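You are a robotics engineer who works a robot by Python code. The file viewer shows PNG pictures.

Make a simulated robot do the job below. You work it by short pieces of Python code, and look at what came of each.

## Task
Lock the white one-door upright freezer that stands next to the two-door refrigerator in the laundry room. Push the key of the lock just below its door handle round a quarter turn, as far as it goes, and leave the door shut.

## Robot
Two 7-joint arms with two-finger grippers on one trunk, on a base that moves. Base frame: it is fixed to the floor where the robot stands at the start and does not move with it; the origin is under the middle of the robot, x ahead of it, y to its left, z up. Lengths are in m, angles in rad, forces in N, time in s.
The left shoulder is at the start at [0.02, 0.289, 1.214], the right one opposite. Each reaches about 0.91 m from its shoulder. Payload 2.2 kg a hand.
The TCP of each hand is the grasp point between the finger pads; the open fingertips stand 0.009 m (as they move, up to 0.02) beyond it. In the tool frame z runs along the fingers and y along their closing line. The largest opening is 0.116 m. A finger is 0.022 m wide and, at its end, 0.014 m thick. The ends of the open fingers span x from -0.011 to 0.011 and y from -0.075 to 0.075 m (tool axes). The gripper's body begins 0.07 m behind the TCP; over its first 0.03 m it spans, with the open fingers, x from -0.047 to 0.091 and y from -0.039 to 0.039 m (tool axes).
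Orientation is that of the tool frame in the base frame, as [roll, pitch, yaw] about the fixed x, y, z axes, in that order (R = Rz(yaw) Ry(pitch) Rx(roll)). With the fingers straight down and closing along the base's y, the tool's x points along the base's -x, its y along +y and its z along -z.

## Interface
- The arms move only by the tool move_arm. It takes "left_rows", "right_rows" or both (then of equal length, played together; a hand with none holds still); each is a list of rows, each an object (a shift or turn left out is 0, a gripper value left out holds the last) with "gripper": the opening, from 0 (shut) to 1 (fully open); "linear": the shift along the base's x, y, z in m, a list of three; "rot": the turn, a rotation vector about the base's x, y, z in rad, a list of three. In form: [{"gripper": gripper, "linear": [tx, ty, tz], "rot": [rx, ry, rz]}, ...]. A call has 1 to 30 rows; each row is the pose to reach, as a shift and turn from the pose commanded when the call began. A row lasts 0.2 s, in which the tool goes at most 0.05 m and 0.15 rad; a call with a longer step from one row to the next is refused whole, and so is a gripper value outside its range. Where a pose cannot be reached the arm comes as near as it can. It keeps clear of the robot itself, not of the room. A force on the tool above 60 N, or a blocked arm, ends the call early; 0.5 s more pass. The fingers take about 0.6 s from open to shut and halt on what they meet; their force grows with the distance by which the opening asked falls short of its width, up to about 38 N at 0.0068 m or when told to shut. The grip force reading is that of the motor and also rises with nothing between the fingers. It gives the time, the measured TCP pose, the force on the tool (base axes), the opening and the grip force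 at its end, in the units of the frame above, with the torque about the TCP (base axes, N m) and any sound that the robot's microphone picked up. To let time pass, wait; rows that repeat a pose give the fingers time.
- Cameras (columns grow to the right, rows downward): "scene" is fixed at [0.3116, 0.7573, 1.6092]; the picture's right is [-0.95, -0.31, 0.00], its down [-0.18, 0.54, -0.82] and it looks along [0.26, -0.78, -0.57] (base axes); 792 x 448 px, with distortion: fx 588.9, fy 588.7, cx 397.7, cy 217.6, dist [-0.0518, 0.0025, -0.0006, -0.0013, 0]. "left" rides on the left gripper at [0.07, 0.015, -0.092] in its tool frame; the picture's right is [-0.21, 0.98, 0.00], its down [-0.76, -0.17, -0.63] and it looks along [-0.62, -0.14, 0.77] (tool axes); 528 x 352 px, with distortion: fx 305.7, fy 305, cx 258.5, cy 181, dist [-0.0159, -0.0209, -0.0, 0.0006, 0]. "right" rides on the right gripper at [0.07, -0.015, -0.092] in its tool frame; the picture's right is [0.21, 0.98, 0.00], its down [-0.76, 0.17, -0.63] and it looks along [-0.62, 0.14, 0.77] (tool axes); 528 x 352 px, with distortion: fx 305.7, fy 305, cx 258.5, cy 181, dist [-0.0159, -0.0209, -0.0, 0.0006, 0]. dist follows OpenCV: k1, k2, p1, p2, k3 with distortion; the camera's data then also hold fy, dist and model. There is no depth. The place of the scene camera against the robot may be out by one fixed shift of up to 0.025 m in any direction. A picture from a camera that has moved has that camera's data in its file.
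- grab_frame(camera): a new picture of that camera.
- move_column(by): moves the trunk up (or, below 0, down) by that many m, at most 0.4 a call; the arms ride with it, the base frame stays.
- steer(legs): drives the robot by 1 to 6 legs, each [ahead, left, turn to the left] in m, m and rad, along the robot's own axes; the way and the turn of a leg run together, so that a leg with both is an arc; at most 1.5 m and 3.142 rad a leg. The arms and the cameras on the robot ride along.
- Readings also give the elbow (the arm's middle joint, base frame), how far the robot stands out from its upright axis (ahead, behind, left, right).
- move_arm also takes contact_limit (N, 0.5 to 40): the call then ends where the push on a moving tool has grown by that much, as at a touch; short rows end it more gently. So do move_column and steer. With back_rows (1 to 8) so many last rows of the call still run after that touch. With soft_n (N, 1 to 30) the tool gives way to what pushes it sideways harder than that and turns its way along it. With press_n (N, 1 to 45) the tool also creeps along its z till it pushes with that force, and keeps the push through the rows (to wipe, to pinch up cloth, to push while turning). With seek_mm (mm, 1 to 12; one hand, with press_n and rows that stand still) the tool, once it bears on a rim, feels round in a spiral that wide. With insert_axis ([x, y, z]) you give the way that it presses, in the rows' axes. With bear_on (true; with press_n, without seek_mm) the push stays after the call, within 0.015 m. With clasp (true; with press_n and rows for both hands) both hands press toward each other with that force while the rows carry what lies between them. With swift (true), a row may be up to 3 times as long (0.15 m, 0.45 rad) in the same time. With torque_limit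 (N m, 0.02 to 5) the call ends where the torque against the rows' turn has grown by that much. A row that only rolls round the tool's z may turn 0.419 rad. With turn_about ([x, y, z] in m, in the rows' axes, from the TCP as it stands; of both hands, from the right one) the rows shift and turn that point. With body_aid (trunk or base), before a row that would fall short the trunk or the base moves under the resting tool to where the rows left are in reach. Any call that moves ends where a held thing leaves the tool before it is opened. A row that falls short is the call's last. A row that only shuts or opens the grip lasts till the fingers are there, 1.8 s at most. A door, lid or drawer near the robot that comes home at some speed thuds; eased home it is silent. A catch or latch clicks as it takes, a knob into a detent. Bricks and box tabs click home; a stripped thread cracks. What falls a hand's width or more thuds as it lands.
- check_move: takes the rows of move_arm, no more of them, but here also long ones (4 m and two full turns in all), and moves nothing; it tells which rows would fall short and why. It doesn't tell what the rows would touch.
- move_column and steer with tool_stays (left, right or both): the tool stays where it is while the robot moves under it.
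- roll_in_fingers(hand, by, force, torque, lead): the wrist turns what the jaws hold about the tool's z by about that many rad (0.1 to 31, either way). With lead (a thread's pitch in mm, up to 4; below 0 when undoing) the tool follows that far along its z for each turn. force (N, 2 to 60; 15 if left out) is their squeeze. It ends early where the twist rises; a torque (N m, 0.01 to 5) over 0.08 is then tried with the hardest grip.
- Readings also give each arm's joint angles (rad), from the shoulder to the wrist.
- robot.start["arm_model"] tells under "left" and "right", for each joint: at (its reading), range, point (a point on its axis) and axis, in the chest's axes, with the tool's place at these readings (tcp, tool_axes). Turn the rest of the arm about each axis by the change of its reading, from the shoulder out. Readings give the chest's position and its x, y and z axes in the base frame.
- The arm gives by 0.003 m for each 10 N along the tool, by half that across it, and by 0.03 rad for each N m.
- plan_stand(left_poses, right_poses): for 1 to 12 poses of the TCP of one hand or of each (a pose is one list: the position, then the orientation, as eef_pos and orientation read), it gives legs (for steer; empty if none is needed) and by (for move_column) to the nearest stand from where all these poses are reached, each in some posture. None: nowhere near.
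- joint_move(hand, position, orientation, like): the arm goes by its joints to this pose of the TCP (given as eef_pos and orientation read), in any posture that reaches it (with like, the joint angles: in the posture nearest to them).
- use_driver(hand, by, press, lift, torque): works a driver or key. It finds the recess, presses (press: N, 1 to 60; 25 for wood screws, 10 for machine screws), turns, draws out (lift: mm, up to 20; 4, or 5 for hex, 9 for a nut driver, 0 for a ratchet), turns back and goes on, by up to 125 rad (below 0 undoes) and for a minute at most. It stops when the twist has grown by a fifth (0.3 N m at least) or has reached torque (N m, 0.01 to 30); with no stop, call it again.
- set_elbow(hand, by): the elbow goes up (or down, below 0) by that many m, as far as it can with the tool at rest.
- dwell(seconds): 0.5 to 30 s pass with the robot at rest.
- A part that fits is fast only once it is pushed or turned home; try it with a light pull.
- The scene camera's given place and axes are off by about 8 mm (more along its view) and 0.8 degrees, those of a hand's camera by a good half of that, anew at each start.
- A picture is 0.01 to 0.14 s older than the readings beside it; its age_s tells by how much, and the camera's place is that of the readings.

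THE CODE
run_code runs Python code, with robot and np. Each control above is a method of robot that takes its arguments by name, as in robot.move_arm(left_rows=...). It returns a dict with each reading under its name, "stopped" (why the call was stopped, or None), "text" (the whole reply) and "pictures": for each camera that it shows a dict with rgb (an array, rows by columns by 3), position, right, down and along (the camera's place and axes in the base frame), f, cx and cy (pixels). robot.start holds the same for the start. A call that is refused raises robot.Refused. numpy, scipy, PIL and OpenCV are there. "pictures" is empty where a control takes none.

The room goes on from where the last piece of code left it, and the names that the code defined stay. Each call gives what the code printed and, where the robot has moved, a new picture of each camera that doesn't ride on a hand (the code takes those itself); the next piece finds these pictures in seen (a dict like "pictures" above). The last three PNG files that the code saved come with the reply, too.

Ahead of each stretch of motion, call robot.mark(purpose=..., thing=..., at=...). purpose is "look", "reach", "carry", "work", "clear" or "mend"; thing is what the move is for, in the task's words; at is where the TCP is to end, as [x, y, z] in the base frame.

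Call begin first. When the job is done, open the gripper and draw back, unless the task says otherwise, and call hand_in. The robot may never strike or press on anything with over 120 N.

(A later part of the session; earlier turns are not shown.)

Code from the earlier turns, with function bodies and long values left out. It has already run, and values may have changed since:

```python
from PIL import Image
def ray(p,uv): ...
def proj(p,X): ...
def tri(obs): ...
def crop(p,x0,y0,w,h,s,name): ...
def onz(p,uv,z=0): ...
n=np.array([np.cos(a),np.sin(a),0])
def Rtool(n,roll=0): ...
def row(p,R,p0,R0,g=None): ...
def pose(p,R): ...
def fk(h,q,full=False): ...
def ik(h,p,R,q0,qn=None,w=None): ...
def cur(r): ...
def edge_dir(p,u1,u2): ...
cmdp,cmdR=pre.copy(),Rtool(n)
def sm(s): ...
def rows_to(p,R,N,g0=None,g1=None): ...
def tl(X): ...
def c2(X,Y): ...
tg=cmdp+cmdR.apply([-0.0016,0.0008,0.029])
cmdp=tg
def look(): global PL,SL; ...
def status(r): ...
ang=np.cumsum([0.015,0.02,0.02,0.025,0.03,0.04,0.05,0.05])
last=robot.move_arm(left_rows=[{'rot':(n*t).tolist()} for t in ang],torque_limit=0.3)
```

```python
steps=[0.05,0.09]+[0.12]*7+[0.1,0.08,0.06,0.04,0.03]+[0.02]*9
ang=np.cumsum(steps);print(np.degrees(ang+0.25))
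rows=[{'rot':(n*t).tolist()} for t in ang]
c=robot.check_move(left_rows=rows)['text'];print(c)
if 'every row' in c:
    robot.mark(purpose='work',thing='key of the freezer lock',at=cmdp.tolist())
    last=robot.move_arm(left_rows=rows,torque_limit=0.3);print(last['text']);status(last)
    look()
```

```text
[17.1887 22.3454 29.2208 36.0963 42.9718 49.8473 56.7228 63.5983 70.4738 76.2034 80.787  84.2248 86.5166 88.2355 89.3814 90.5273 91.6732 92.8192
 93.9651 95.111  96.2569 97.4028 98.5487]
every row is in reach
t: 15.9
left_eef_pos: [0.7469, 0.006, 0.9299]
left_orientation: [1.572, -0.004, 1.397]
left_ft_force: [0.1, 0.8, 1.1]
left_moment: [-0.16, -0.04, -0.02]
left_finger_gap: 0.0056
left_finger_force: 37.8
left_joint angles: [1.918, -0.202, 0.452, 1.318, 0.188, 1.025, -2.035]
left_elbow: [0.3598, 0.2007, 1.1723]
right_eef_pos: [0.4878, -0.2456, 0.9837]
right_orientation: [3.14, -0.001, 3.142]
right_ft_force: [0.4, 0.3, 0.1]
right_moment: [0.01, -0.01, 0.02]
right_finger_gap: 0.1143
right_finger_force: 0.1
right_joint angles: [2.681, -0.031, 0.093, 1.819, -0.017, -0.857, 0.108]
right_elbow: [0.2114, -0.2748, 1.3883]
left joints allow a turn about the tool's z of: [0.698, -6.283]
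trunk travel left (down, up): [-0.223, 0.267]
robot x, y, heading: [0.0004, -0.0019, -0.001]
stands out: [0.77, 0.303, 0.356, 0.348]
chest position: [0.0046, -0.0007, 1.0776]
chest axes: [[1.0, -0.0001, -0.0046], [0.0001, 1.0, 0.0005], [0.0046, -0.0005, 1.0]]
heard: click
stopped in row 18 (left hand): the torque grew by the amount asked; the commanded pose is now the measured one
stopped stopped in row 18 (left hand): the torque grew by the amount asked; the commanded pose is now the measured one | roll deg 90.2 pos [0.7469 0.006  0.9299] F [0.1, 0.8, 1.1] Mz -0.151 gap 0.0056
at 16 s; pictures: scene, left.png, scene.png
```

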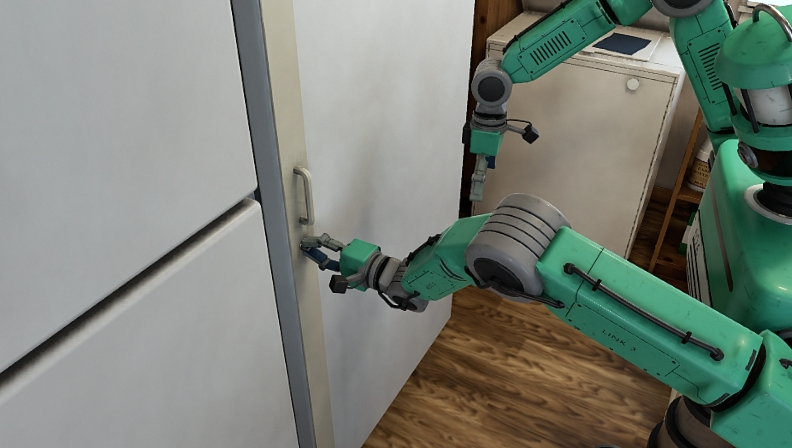

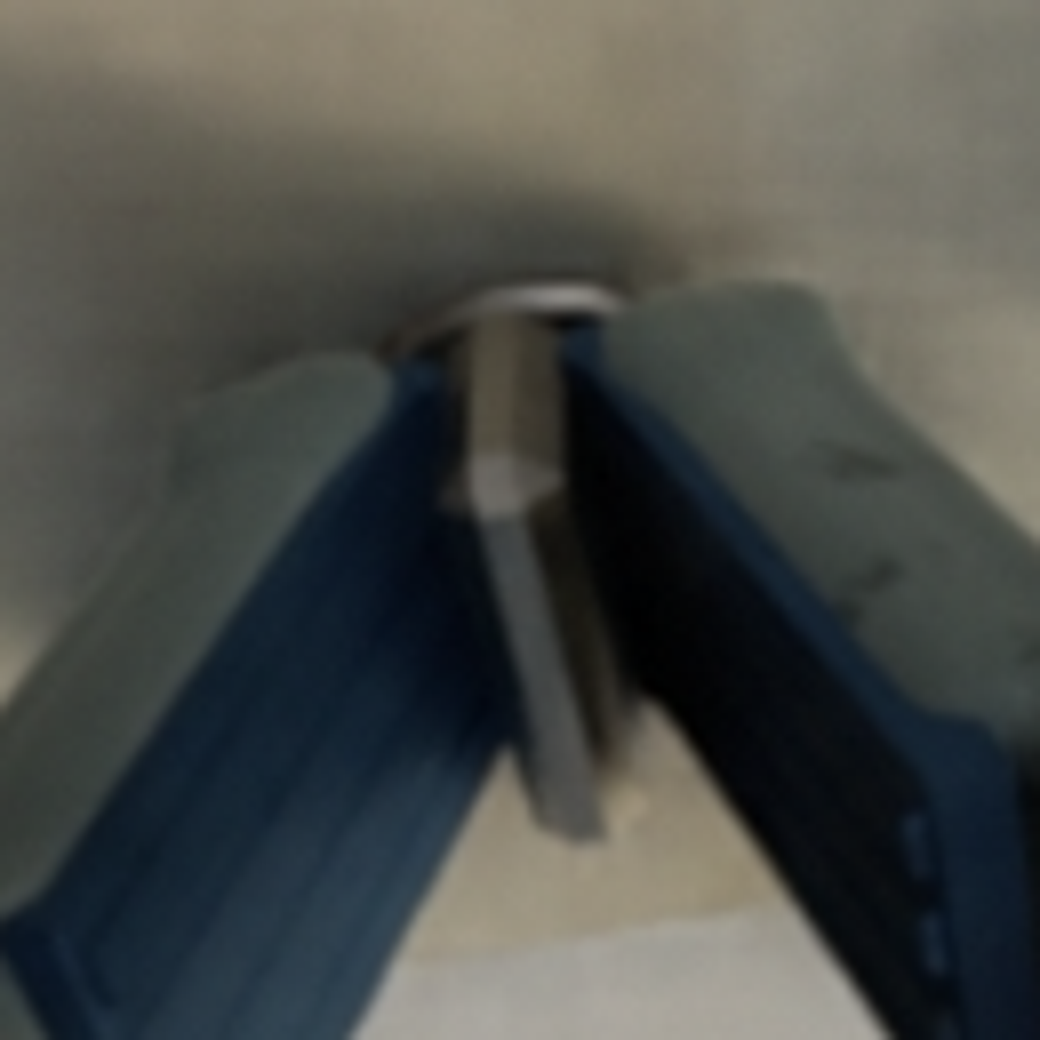

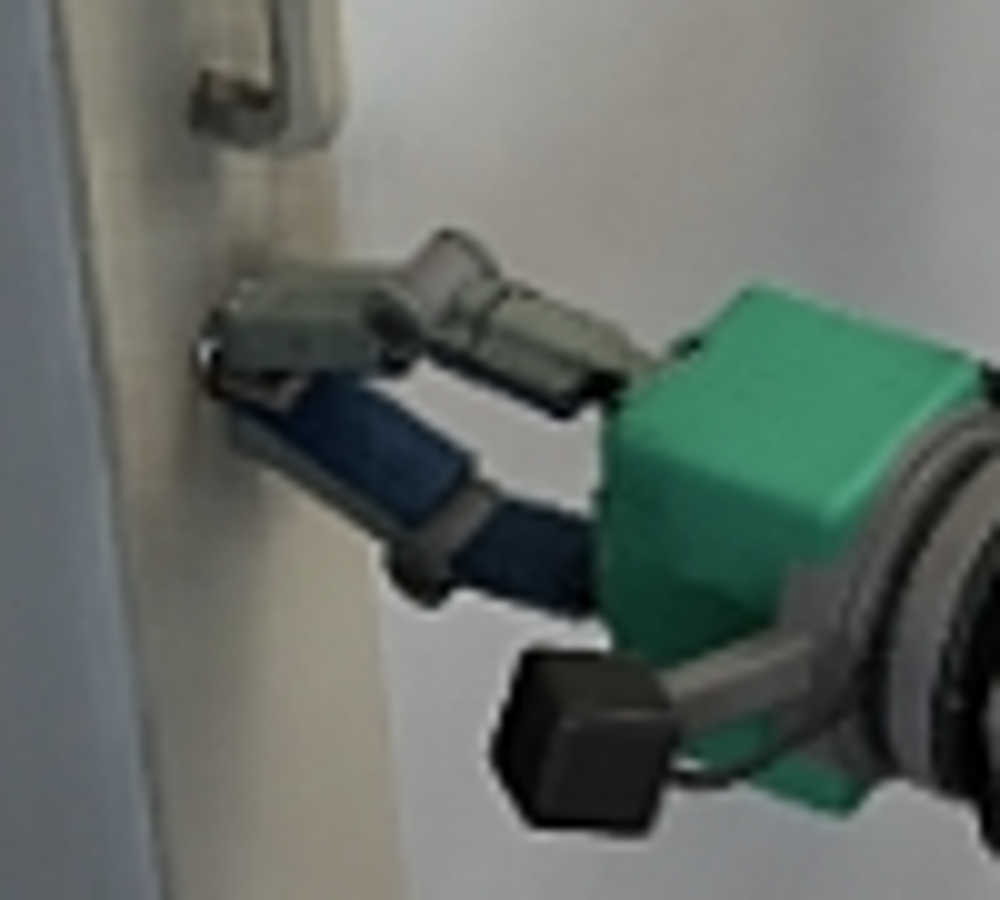

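```python
pc,Rc=cur(last);D=0.11
rows=[{'gripper':0.15}]
N=9
for i in range(1,N+1):
    d=D*sm(i/N);rows.append({'linear':(-n*d).tolist(),'gripper':float(0.15+0.85*np.clip((d-0.055)/0.055,0,1))})
c=robot.check_move(left_rows=rows)['text'];print(c)
if 'every row' in c:
    robot.mark(purpose='clear',thing='key of the freezer lock',at=(pc-n*D).tolist())
    last=robot.move_arm(left_rows=rows);print(last['text']);status(last)
    look();Image.fromarray(PL['rgb']).resize((1056,704),Image.BICUBIC).save('left.png')
```

```text
every row is in reach
t: 18.8
left_eef_pos: [0.6385, 0.0248, 0.9299]
left_orientation: [1.574, 0.002, 1.398]
left_ft_force: [0.1, 0.4, -0.3]
left_moment: [-0.01, 0.02, -0.02]
left_finger_gap: 0.1144
left_finger_force: 0.0
left_joint angles: [2.065, -0.175, 0.49, 1.773, 0.211, 1.337, -1.977]
left_elbow: [0.3458, 0.2097, 1.2244]
right_eef_pos: [0.4878, -0.2459, 0.9836]
right_orientation: [3.14, -0.001, 3.142]
right_ft_force: [-0.1, 0.3, 0.6]
right_moment: [0.01, -0.02, 0.02]
right_finger_gap: 0.1143
right_finger_force: 0.0
right_joint angles: [2.679, -0.031, 0.093, 1.819, -0.017, -0.857, 0.108]
right_elbow: [0.2087, -0.2728, 1.39]
left joints allow a turn about the tool's z of: [0.524, -6.283]
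trunk travel left (down, up): [-0.223, 0.267]
robot x, y, heading: [0.0004, -0.0018, -0.001]
stands out: [0.65, 0.304, 0.354, 0.349]
chest position: [0.0044, -0.0011, 1.0779]
chest axes: [[1.0, 0.0, -0.0044], [0.0, 1.0, 0.0009], [0.0044, -0.0009, 1.0]]
stopped None | roll deg 89.9 pos [0.6385 0.0248 0.9299] F [0.1, 0.4, -0.3] Mz -0.013 gap 0.1144
at 19 s; pictures: scene, scene.png, left.png
```

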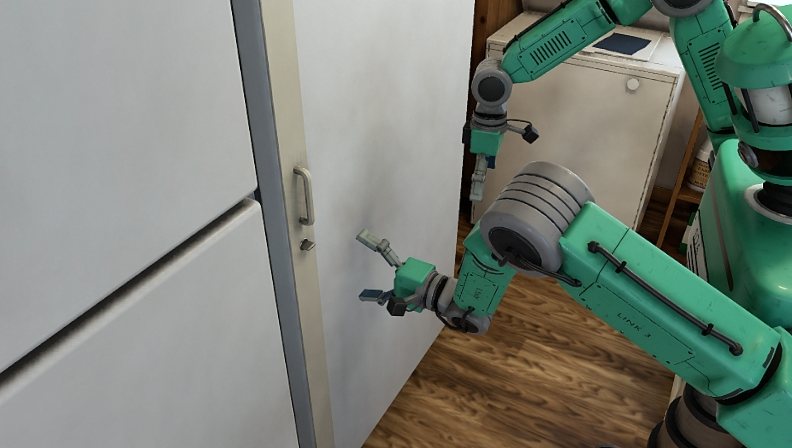

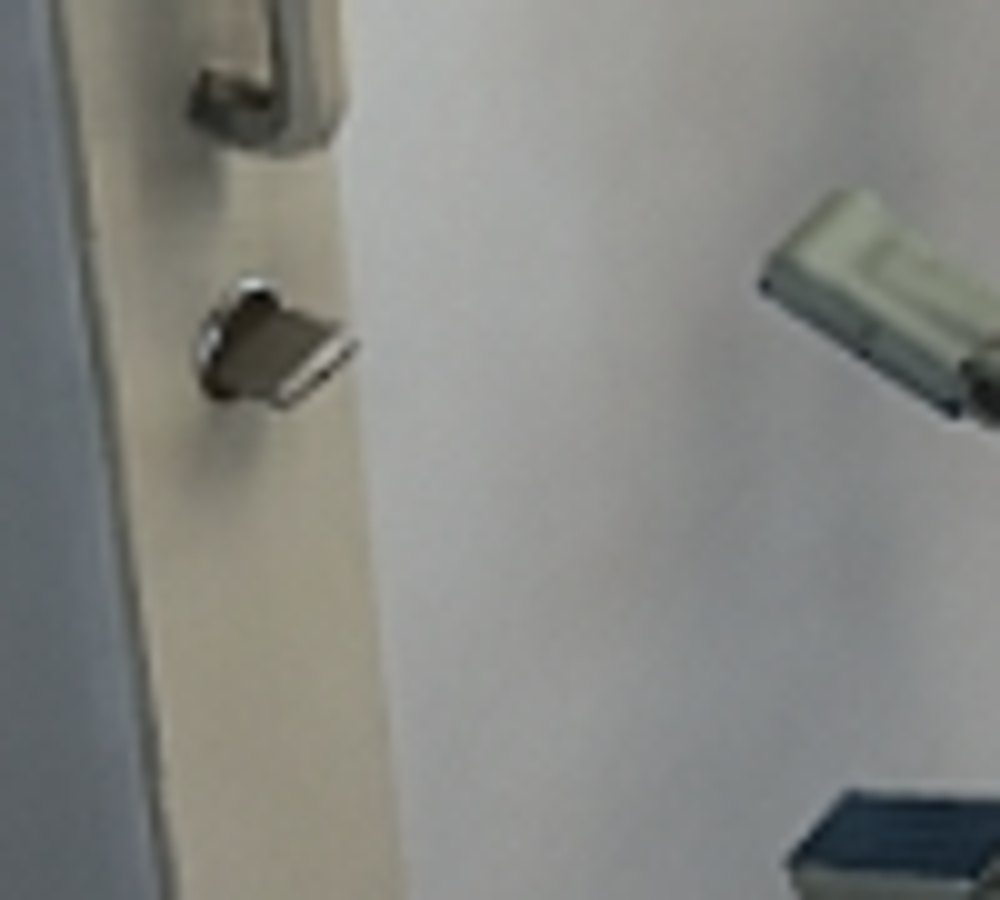

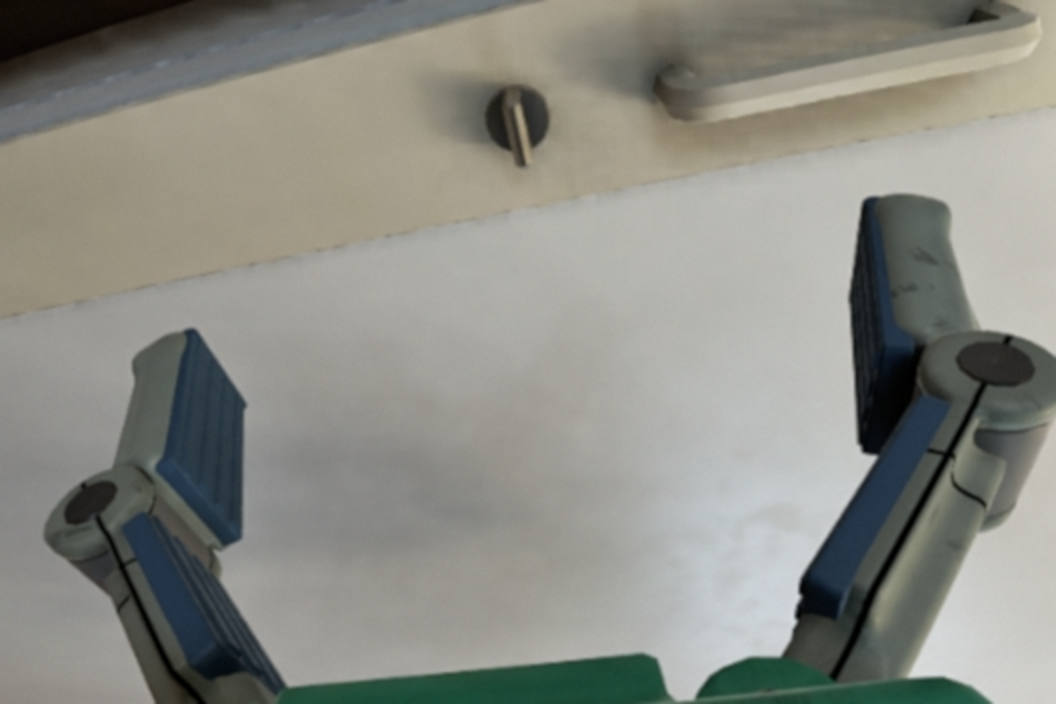

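Request:
hand_in()

```text
Handed in.
```

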